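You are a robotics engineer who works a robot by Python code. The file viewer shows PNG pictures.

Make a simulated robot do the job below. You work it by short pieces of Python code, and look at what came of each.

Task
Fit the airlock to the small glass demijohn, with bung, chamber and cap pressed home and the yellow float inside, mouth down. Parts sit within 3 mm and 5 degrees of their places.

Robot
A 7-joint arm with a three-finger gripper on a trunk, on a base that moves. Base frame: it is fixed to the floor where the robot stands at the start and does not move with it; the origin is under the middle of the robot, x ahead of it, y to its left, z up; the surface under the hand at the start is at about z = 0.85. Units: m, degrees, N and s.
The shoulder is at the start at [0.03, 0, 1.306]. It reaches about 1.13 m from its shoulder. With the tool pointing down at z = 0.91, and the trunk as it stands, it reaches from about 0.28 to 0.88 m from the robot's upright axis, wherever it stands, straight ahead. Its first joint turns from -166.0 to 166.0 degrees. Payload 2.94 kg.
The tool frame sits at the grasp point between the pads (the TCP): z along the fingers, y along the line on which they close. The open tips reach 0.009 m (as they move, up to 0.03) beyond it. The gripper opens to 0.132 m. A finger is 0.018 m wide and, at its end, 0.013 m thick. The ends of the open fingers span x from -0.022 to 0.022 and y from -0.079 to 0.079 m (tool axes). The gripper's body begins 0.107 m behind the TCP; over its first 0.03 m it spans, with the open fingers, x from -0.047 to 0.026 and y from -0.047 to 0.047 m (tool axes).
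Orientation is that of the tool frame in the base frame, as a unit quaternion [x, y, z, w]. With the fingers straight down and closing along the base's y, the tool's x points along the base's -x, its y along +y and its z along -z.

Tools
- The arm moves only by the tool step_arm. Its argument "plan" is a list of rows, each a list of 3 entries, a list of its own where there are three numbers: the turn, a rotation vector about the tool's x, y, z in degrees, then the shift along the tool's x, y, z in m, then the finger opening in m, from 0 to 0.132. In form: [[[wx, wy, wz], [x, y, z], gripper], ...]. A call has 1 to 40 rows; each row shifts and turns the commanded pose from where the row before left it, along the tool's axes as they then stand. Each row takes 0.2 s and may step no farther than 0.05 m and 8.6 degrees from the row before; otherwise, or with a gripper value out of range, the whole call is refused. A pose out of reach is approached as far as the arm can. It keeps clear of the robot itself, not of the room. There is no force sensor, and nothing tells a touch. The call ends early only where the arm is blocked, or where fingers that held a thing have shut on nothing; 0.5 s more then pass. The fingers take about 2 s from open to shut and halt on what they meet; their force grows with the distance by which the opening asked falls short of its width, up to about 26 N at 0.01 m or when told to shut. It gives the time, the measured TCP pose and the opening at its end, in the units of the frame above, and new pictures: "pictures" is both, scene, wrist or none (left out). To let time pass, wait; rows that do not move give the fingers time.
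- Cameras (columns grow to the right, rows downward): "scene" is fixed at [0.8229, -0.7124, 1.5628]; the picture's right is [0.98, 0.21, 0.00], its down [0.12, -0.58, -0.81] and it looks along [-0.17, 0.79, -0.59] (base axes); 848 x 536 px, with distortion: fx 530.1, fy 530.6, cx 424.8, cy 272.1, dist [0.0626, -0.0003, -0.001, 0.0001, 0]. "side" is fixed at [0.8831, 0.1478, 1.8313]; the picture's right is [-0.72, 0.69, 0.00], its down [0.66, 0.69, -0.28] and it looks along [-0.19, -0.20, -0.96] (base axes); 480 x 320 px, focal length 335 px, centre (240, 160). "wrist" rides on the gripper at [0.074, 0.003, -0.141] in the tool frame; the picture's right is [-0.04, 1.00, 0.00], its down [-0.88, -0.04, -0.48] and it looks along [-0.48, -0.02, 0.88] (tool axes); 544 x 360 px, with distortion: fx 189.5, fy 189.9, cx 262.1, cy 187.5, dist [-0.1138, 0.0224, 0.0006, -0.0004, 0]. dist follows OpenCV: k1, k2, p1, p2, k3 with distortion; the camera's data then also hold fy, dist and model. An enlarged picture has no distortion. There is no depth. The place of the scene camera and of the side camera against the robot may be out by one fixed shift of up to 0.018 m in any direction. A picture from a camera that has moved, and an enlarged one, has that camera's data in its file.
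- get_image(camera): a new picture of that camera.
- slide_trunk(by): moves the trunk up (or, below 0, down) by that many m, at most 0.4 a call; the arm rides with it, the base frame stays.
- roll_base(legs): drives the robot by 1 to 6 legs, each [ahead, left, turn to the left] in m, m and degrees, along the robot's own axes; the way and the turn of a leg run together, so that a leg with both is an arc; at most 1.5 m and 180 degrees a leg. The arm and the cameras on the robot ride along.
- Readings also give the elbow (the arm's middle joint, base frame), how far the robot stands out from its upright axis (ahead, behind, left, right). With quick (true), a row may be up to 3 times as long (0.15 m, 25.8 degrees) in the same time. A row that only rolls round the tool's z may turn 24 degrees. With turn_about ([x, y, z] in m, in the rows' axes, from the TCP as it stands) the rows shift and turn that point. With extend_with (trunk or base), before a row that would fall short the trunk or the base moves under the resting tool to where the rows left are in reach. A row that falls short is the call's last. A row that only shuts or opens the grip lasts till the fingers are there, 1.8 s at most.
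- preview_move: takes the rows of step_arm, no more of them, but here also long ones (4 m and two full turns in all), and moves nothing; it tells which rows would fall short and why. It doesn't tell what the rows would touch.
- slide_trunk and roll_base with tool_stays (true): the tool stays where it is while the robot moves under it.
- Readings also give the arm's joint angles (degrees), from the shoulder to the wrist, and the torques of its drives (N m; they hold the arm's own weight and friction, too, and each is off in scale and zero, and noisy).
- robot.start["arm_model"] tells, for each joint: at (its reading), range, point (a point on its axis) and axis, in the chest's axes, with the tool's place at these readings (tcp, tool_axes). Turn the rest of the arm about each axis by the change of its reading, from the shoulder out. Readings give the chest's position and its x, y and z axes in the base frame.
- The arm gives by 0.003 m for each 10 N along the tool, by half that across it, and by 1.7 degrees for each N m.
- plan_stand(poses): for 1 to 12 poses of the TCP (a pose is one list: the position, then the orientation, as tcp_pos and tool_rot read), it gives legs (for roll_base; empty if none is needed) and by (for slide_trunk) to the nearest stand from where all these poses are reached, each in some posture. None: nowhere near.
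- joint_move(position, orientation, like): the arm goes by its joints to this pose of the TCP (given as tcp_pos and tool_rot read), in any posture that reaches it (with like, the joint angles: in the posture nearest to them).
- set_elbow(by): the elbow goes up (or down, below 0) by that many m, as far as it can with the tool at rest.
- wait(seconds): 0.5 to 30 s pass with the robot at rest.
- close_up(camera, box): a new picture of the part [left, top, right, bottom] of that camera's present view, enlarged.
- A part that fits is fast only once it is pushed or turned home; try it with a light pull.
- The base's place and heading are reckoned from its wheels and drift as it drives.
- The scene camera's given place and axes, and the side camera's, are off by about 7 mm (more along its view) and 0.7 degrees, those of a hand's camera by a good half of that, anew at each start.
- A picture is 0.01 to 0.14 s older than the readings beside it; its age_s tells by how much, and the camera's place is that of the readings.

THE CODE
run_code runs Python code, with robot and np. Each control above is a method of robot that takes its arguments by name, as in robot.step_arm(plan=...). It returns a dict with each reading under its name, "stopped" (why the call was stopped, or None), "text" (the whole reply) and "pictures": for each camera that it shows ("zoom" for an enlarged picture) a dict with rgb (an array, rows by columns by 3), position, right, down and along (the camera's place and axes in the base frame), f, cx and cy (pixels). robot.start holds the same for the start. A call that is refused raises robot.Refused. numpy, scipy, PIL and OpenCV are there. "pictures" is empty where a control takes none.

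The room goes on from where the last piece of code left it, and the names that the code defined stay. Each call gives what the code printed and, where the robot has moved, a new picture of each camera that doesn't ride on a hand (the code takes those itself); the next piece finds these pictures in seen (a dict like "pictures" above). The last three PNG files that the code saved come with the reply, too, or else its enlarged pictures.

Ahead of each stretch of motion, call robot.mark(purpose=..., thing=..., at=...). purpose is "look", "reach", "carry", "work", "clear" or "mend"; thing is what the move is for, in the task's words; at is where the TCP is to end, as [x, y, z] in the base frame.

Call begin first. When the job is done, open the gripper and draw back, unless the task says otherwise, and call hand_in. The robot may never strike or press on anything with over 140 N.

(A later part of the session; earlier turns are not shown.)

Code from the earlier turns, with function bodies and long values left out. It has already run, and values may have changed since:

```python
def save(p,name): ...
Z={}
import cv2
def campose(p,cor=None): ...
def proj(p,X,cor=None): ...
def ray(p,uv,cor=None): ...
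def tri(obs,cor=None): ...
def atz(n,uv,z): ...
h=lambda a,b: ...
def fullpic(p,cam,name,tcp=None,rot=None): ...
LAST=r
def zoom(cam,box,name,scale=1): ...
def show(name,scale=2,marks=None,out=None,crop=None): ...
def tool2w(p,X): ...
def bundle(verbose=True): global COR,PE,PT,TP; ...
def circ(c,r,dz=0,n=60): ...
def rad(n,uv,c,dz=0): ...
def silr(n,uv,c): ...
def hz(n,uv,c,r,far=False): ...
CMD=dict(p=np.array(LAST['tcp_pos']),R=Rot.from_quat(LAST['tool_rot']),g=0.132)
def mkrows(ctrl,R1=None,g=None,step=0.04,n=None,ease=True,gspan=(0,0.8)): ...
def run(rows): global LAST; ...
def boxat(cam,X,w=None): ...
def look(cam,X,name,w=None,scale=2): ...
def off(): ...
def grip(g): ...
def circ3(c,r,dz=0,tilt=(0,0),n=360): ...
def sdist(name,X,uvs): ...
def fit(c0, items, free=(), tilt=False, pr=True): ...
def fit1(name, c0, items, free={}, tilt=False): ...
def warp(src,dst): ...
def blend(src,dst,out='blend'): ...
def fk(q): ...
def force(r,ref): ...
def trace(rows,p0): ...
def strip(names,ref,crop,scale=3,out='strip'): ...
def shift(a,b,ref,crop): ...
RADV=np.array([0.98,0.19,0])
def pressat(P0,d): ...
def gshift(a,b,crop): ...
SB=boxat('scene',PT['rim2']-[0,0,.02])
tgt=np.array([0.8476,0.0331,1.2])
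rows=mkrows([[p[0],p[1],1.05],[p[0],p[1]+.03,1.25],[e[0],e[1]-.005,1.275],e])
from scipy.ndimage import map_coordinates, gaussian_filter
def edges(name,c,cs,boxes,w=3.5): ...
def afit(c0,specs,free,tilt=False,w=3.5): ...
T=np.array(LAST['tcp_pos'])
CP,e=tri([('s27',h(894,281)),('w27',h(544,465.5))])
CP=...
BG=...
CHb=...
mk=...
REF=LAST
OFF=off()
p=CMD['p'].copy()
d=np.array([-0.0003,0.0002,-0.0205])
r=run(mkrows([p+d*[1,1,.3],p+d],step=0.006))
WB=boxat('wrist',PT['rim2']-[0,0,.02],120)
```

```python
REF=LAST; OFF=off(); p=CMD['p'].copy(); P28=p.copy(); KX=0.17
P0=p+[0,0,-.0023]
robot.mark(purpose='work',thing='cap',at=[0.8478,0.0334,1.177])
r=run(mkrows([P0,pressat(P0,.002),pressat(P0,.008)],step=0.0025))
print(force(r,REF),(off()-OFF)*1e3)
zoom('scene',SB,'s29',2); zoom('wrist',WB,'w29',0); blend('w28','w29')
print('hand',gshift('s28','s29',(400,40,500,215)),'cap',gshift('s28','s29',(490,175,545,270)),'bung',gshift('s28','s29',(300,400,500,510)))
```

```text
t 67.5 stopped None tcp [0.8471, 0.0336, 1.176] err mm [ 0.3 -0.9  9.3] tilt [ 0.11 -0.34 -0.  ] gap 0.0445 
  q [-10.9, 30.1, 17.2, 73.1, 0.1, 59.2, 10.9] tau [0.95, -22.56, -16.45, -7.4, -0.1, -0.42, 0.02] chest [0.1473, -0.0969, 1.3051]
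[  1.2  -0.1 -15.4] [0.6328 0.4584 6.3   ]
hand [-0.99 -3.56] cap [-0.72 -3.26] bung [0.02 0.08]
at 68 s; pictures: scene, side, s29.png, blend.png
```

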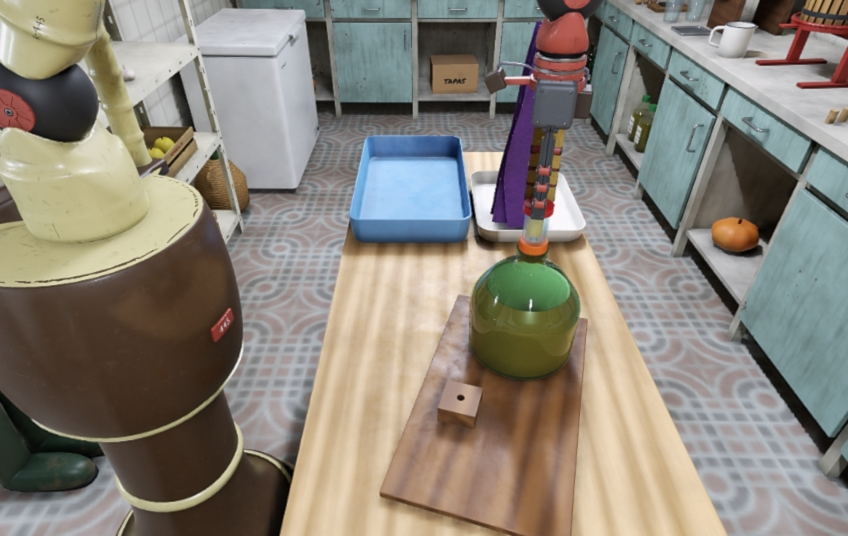

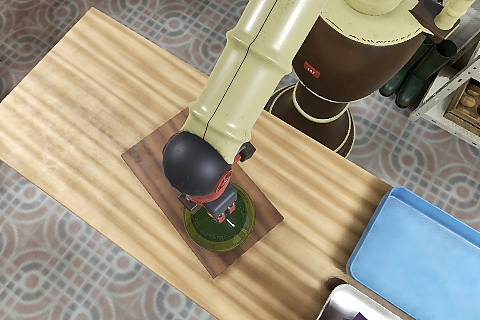

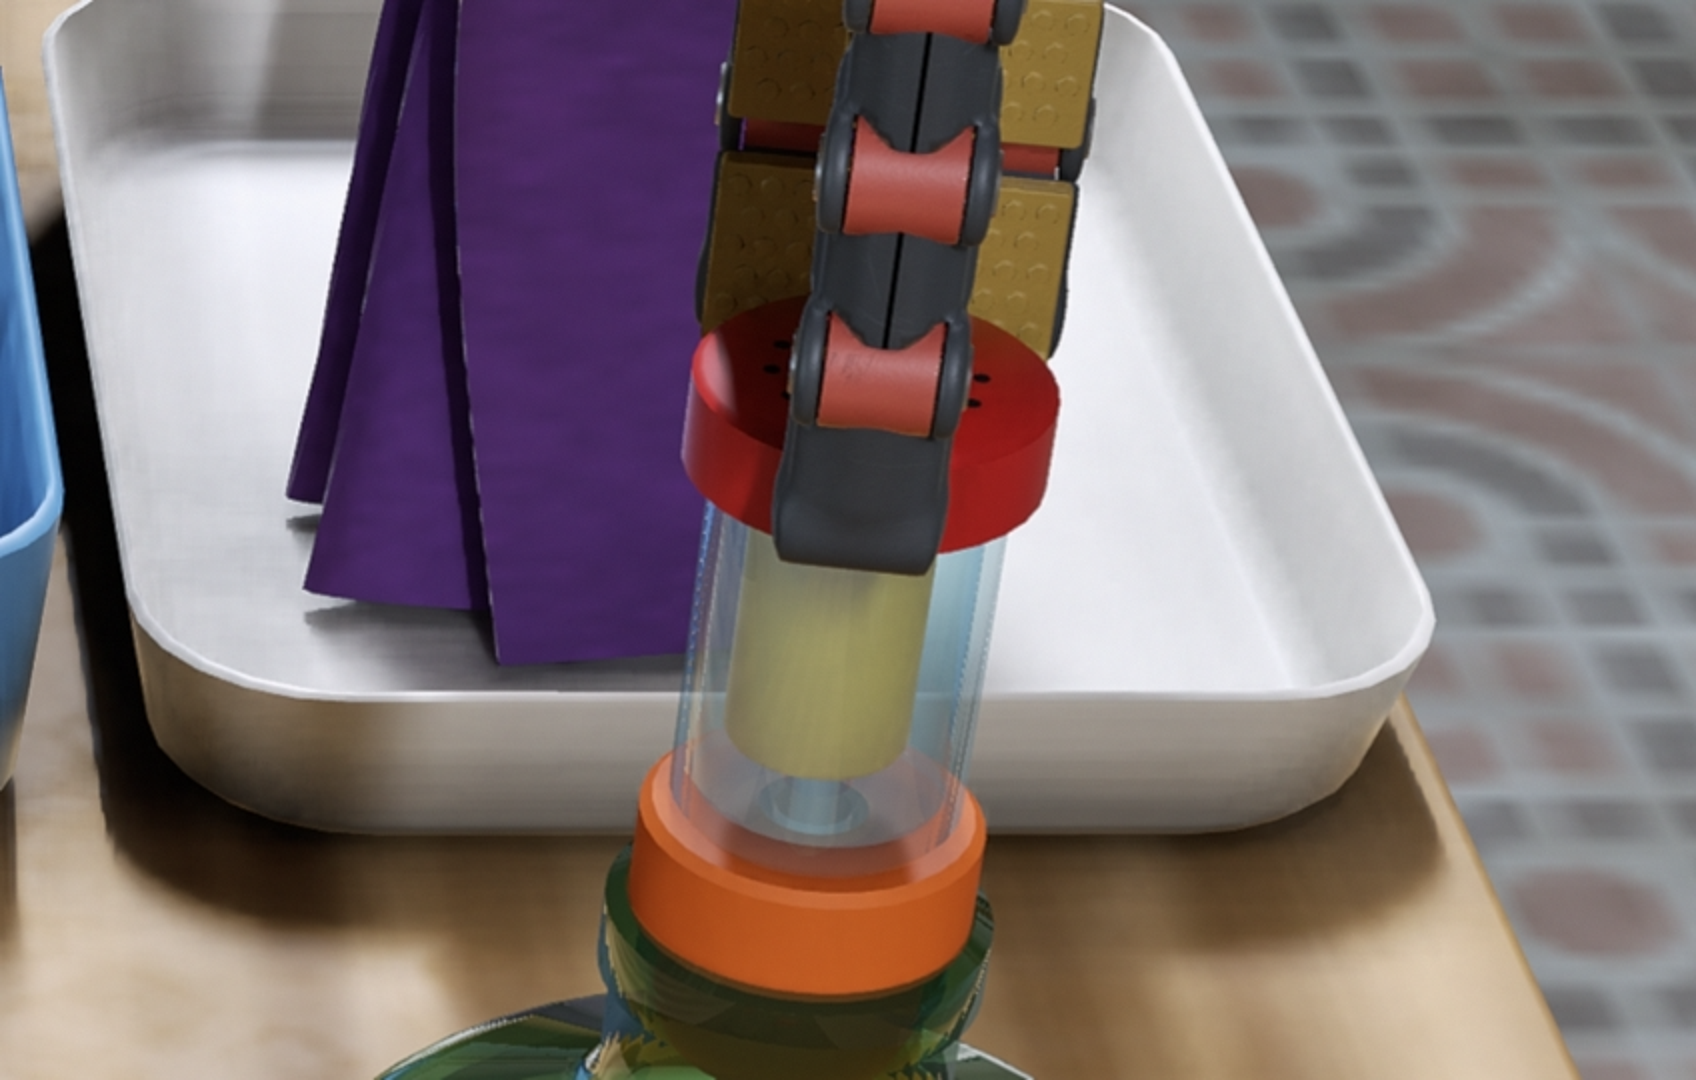

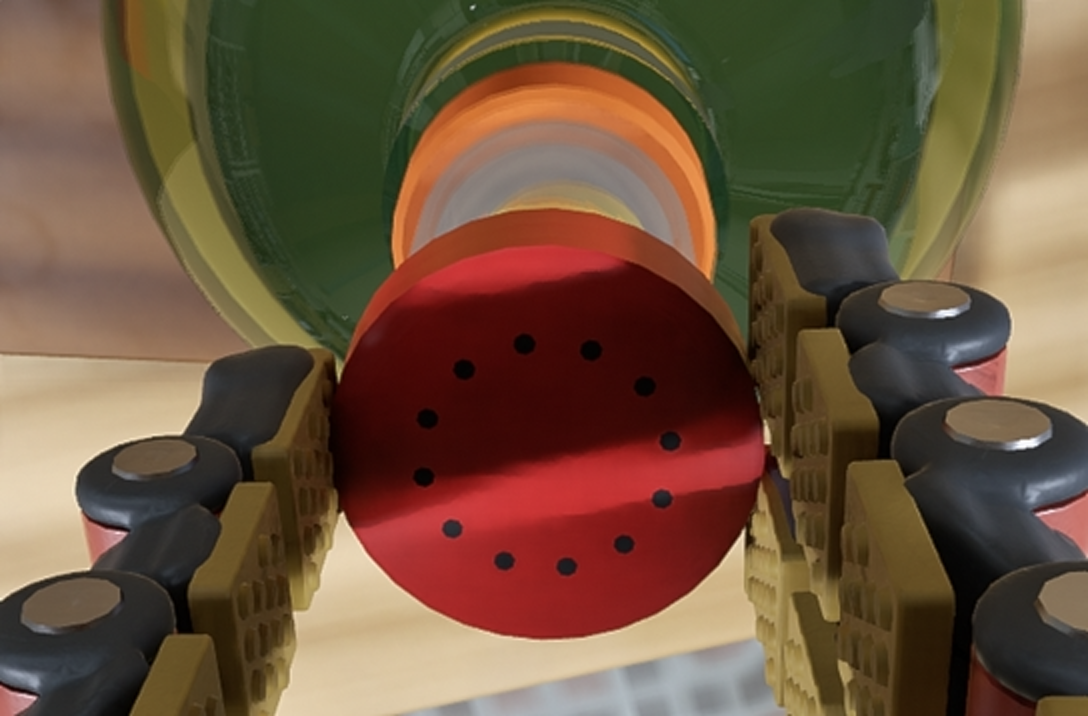

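```python
p=CMD['p'].copy(); ZN=P28[2]-.0034; up=ZN+.002-p[2]
robot.mark(purpose='work',thing='cap',at=[0.8478,0.0334,1.177])
r=run(mkrows([p+[0,0,up]+RADV*.15*up],step=0.002))
print(force(r,REF),(off()-OFF)*1e3)
zoom('scene',SB,'s30',0); blend('s29','s30')
print('hand',gshift('s29','s30',(400,40,500,215)),'cap',gshift('s29','s30',(490,175,545,270)),'bung',gshift('s29','s30',(300,400,500,510)))
```

```text
t 69.0 stopped None tcp [0.8472, 0.0336, 1.1761] err mm [-0.9 -1.2  0.5] tilt [ 0.   -0.    0.11] gap 0.0445 
  q [-11.0, 29.8, 17.2, 73.3, 0.0, 59.3, 11.0] tau [0.96, -33.73, -25.44, -13.03, -0.15, 0.02, 0.01] chest [0.1489, -0.0977, 1.3058]
[-0.3 -0.6  1.4] [-0.5755  0.2048 -2.5   ]
hand [0.23 0.12] cap [ 0.07 -0.01] bung [ 0.01 -0.02]
at 69 s; pictures: scene, side, blend.png
```

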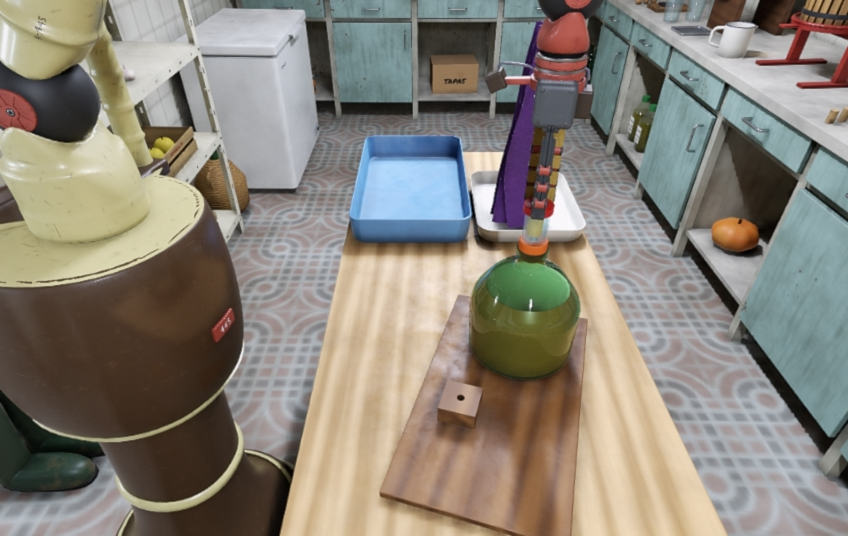

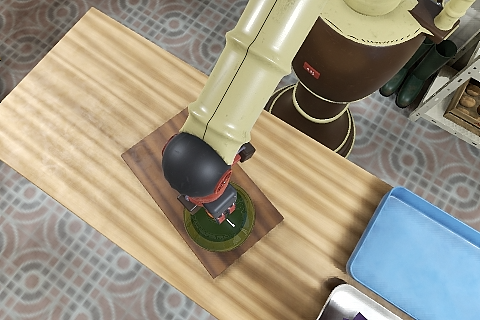

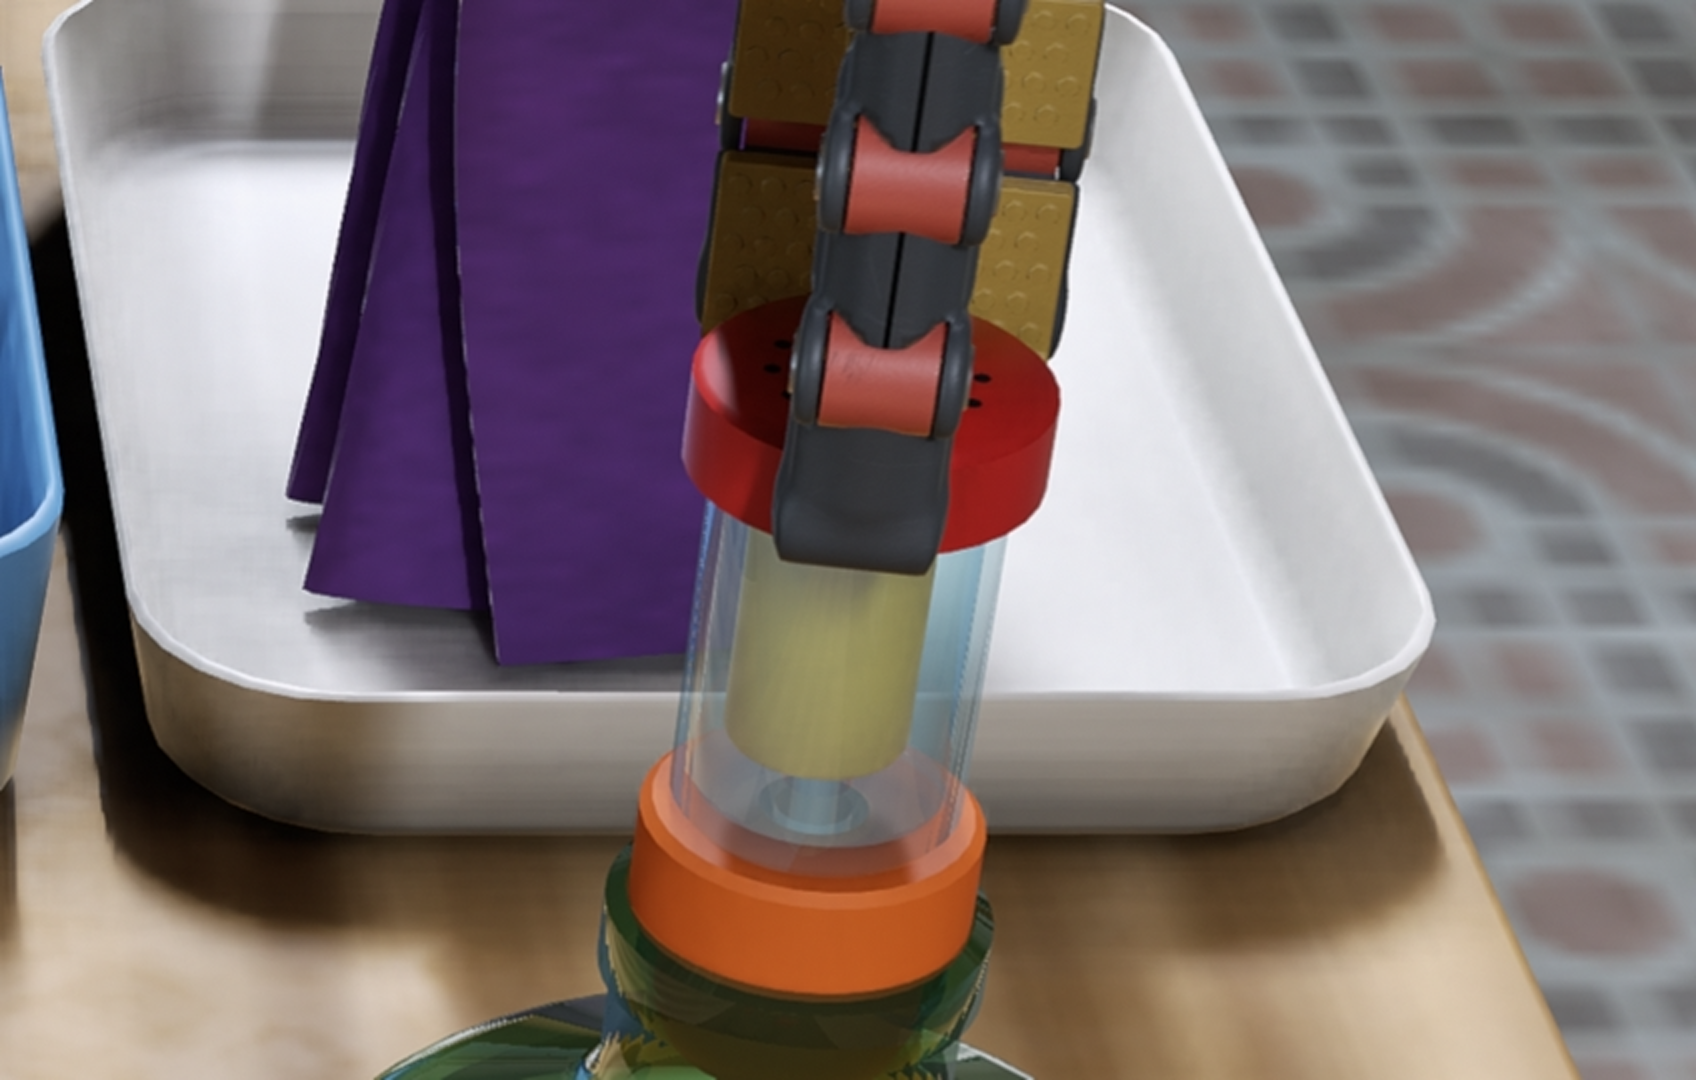

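```python
p=CMD['p'].copy(); P_PULL=p.copy(); up=.0011
r=run(mkrows([p+[0,0,up]+RADV*.17*up],n=2))
print(force(r,REF),(off()-OFF)*1e3)
zoom('scene',SB,'s31',0); blend('s29','s31')
print('hand',gshift('s29','s31',(400,40,500,215)),'cap',gshift('s29','s31',(490,175,545,270)),'bung',gshift('s29','s31',(300,400,500,510)))
```

```text
t 69.6 stopped None tcp [0.8473, 0.0337, 1.1761] err mm [-1.  -1.1 -0.6] tilt [-0.11  0.11  0.  ] gap 0.0445 
  q [-11.1, 29.8, 17.2, 73.3, -0.1, 59.5, 11.2] tau [0.94, -36.45, -27.83, -14.85, -0.02, -0.37, 0.01] chest [0.1494, -0.0966, 1.3061]
[ 0.8 -0.   4.8] [-0.6588  0.2692 -3.6   ]
hand [0.29 0.35] cap [0.07 0.05] bung [ 0.01 -0.05]
at 70 s; pictures: scene, side, blend.png
```

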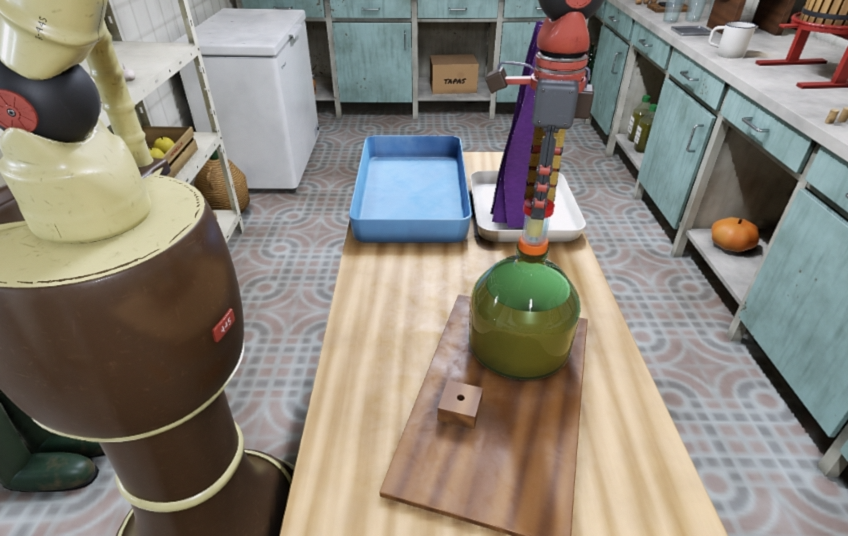

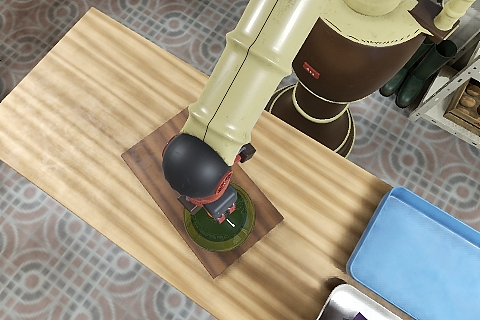

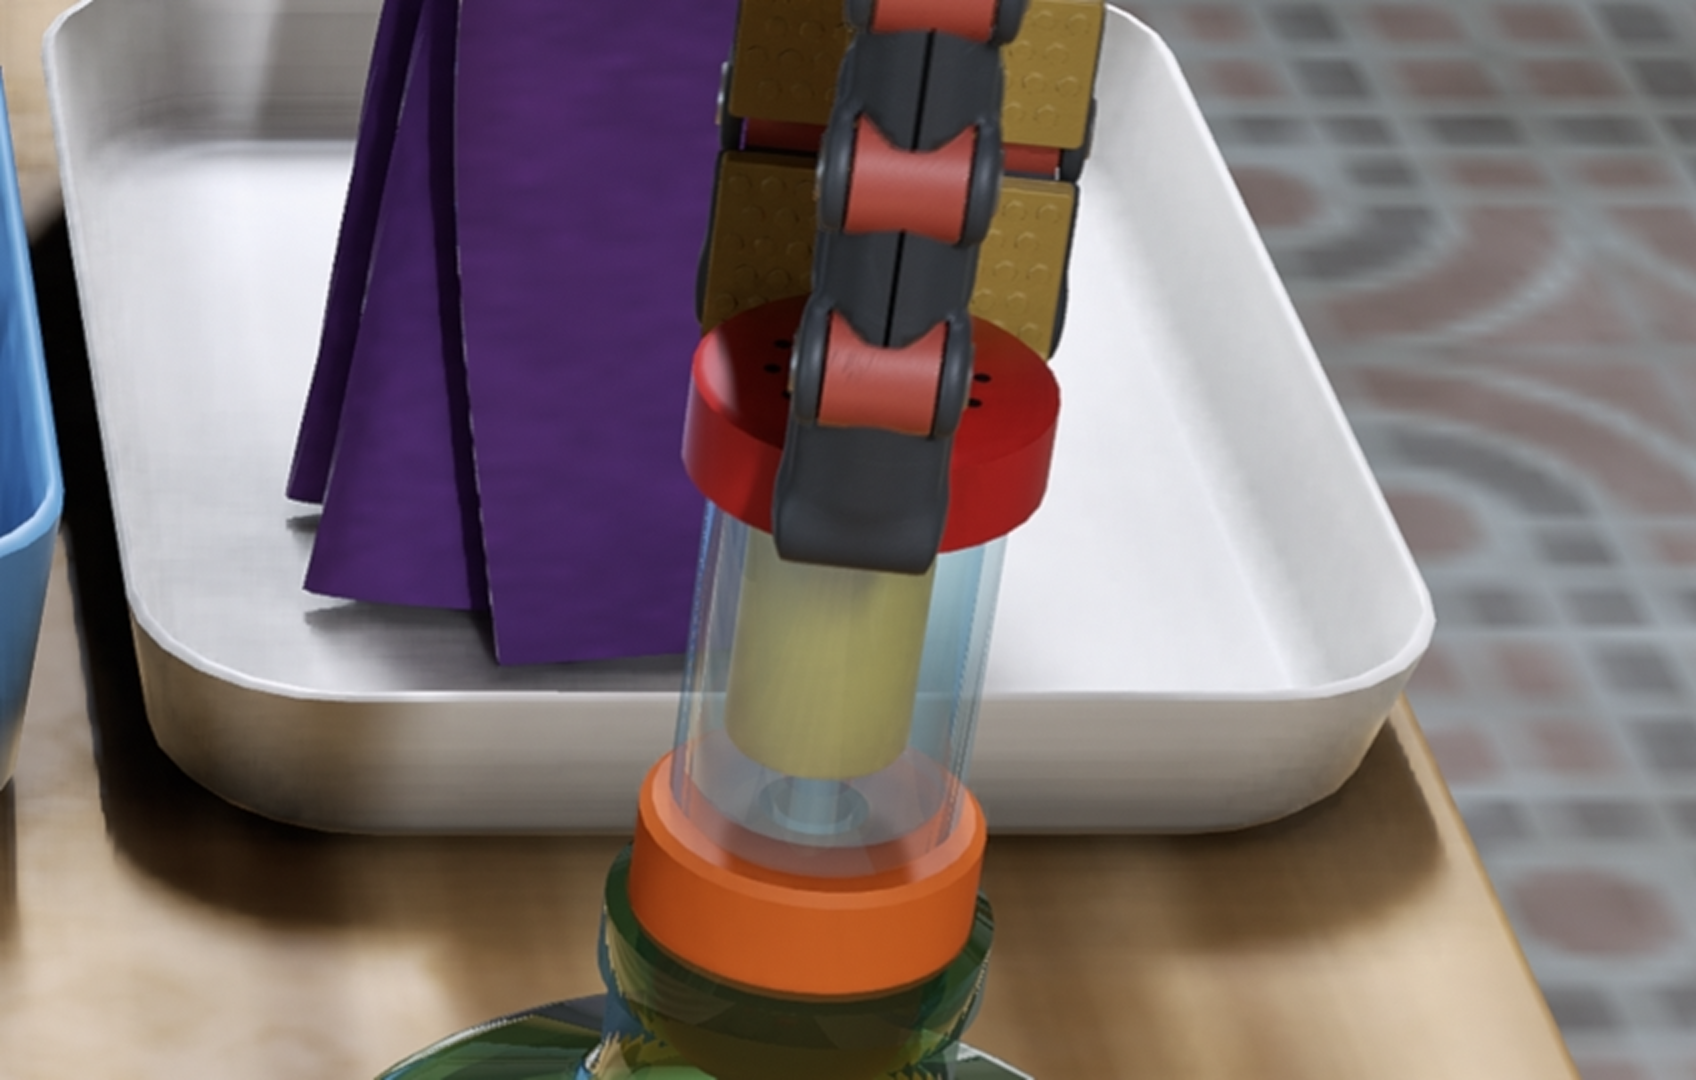

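```python
p=CMD['p'].copy(); dn=.0024
end=np.array([0.72,-0.04,1.30])
robot.mark(purpose='clear',thing='cap',at=end.tolist())
rows=mkrows([p-[0,0,dn]-RADV*.17*dn],n=2)+grip(0.041)+grip(0.047)+grip(0.064)
q=CMD['p'].copy()
rows+=mkrows([q+[0,0,.05],q+[0,0,.10],end],g=0.10,gspan=(0,.7))
r=run(rows)
zoom('scene',SB,'s32',2); look('side',PT['rim2'],'d32',scale=2); look('wrist',PT['rim2']-[0,0,.03],'w32')
print('cap',gshift('s29','s32',(495,195,545,270)),'bung',gshift('s29','s32',(300,400,500,510)),'bung vs first',gshift('s24','s32',(300,400,500,510)))
```

```text
t 73.0 stopped None tcp [0.7202, -0.0417, 1.303] err mm [ 0.2 -1.7  3. ] tilt [ 0.34 -0.23 -0.  ] gap 0.0999 
  q [-5.8, 6.3, 17.8, 91.6, 0.4, 63.9, 5.7] tau [1.08, -22.61, -21.88, -13.15, -0.01, -0.04, 0.06] chest [0.1457, -0.0984, 1.3055]
cap [0.02 0.03] bung [ 0.   -0.09] bung vs first [0.02 0.  ]
at 73 s; pictures: scene, side, s32.png, d32.png, w32.png
```

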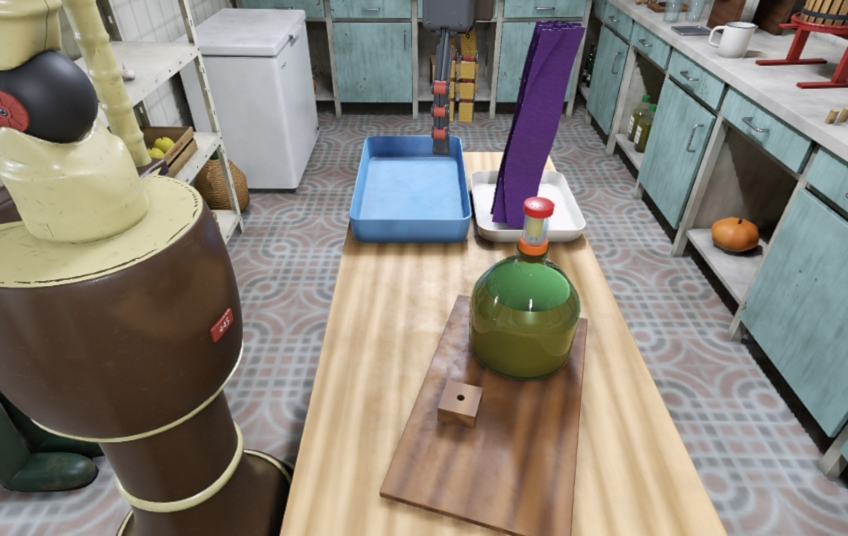

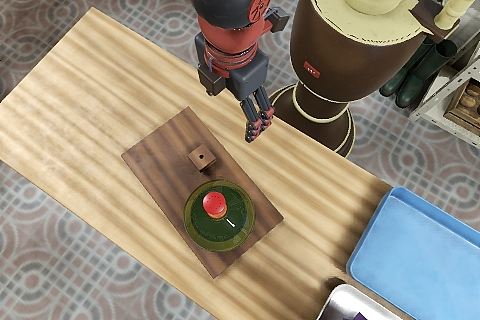

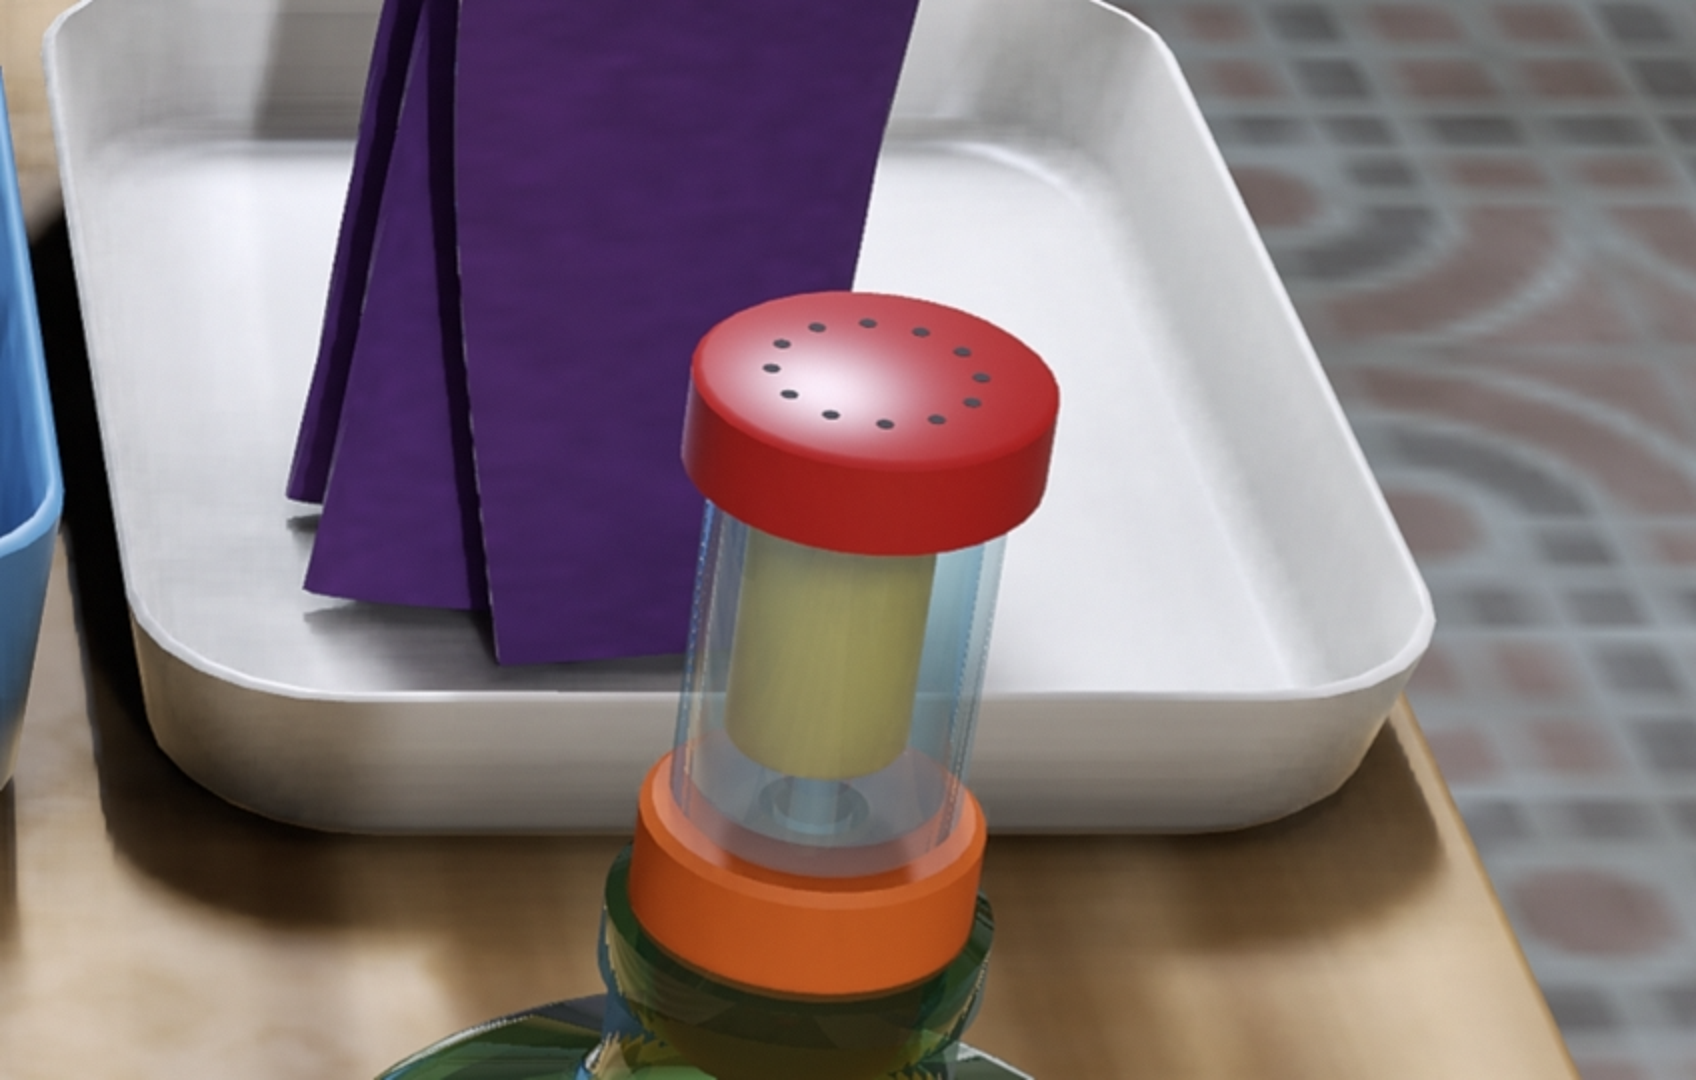

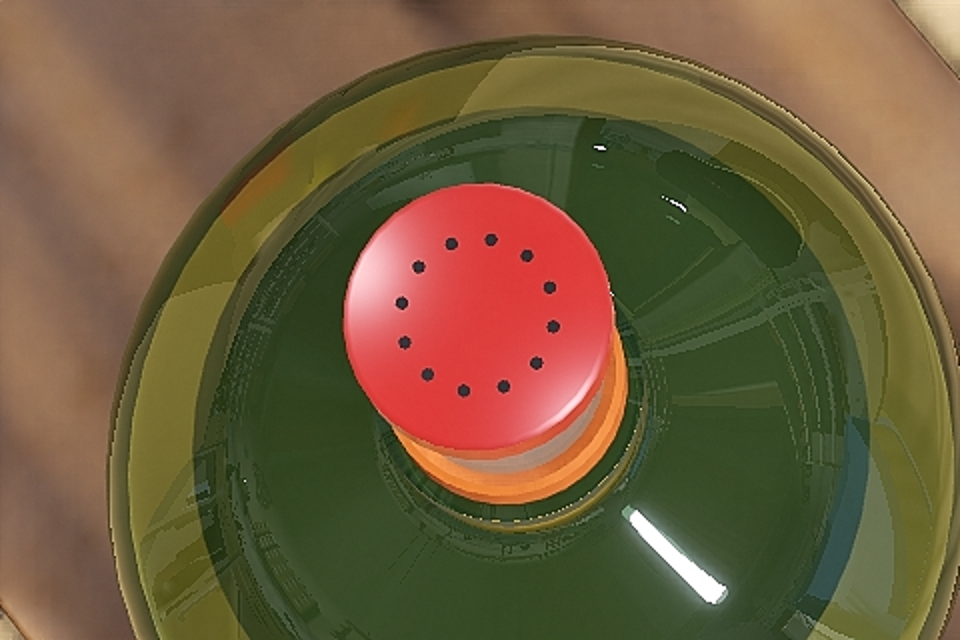

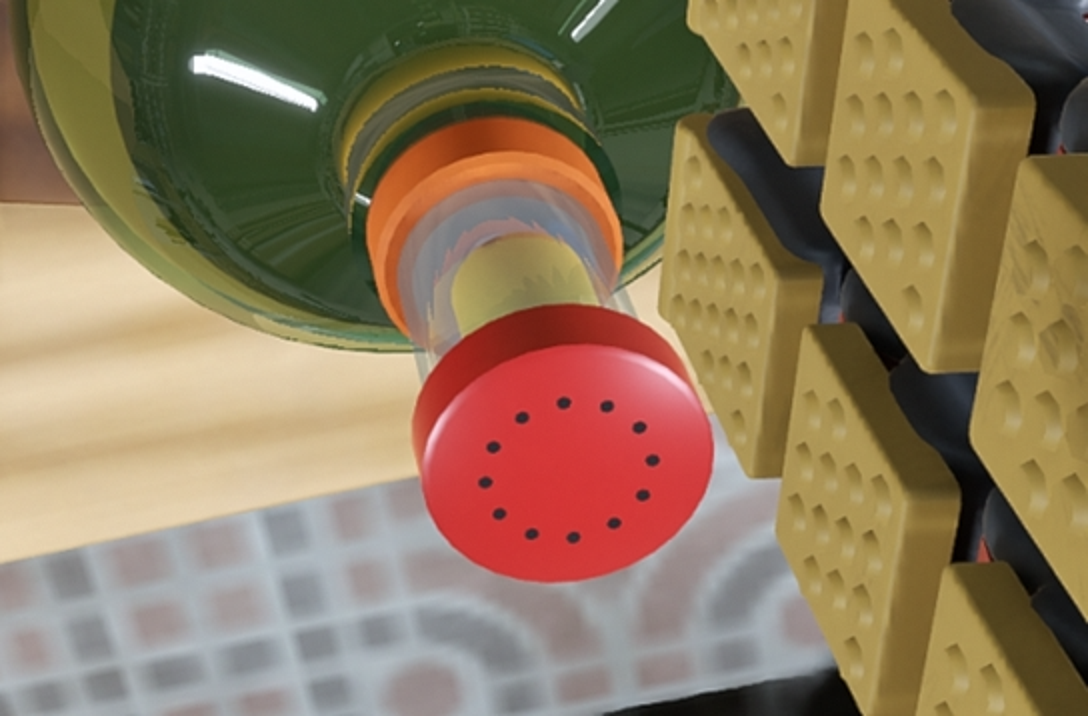

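```python
C_,e=tri([('s32',h(876.5,373.5)),('d32',h(477.5,315))]); print('cap - rim',(C_-PT['rim2'])*1e3,'rim - hole',(PT['rim2']-PT['hole'])*1e3,'hole - neck',(PT['hole']-PT['neck'])*1e3)
def yshift(a,b,crop):
    x0,y0,x1,y1=crop; f=lambda n:(lambda im:(im[...,1]-im[...,2])/(im.sum(2)+30))(warp(n,a).astype(np.float32))
    m=cv2.matchTemplate(f(b)[y0-10:y1+10,x0-10:x1+10],f(a)[y0:y1,x0:x1],cv2.TM_CCOEFF_NORMED); return np.array(np.unravel_index(m.argmax(),m.shape))-10
print('float shift px',yshift('s24','s32',(355,310,465,400)))
```

```text
cap - rim [ 0.0414 -0.2886  4.0894] rim - hole [ 0.0334  0.2843 60.0976] hole - neck [-0.2257 -0.571  16.6085]
float shift px [0 0]
at 73 s; pictures: none, as the robot has not moved
```

Request:
hand_in()

```text
Handed in.
```

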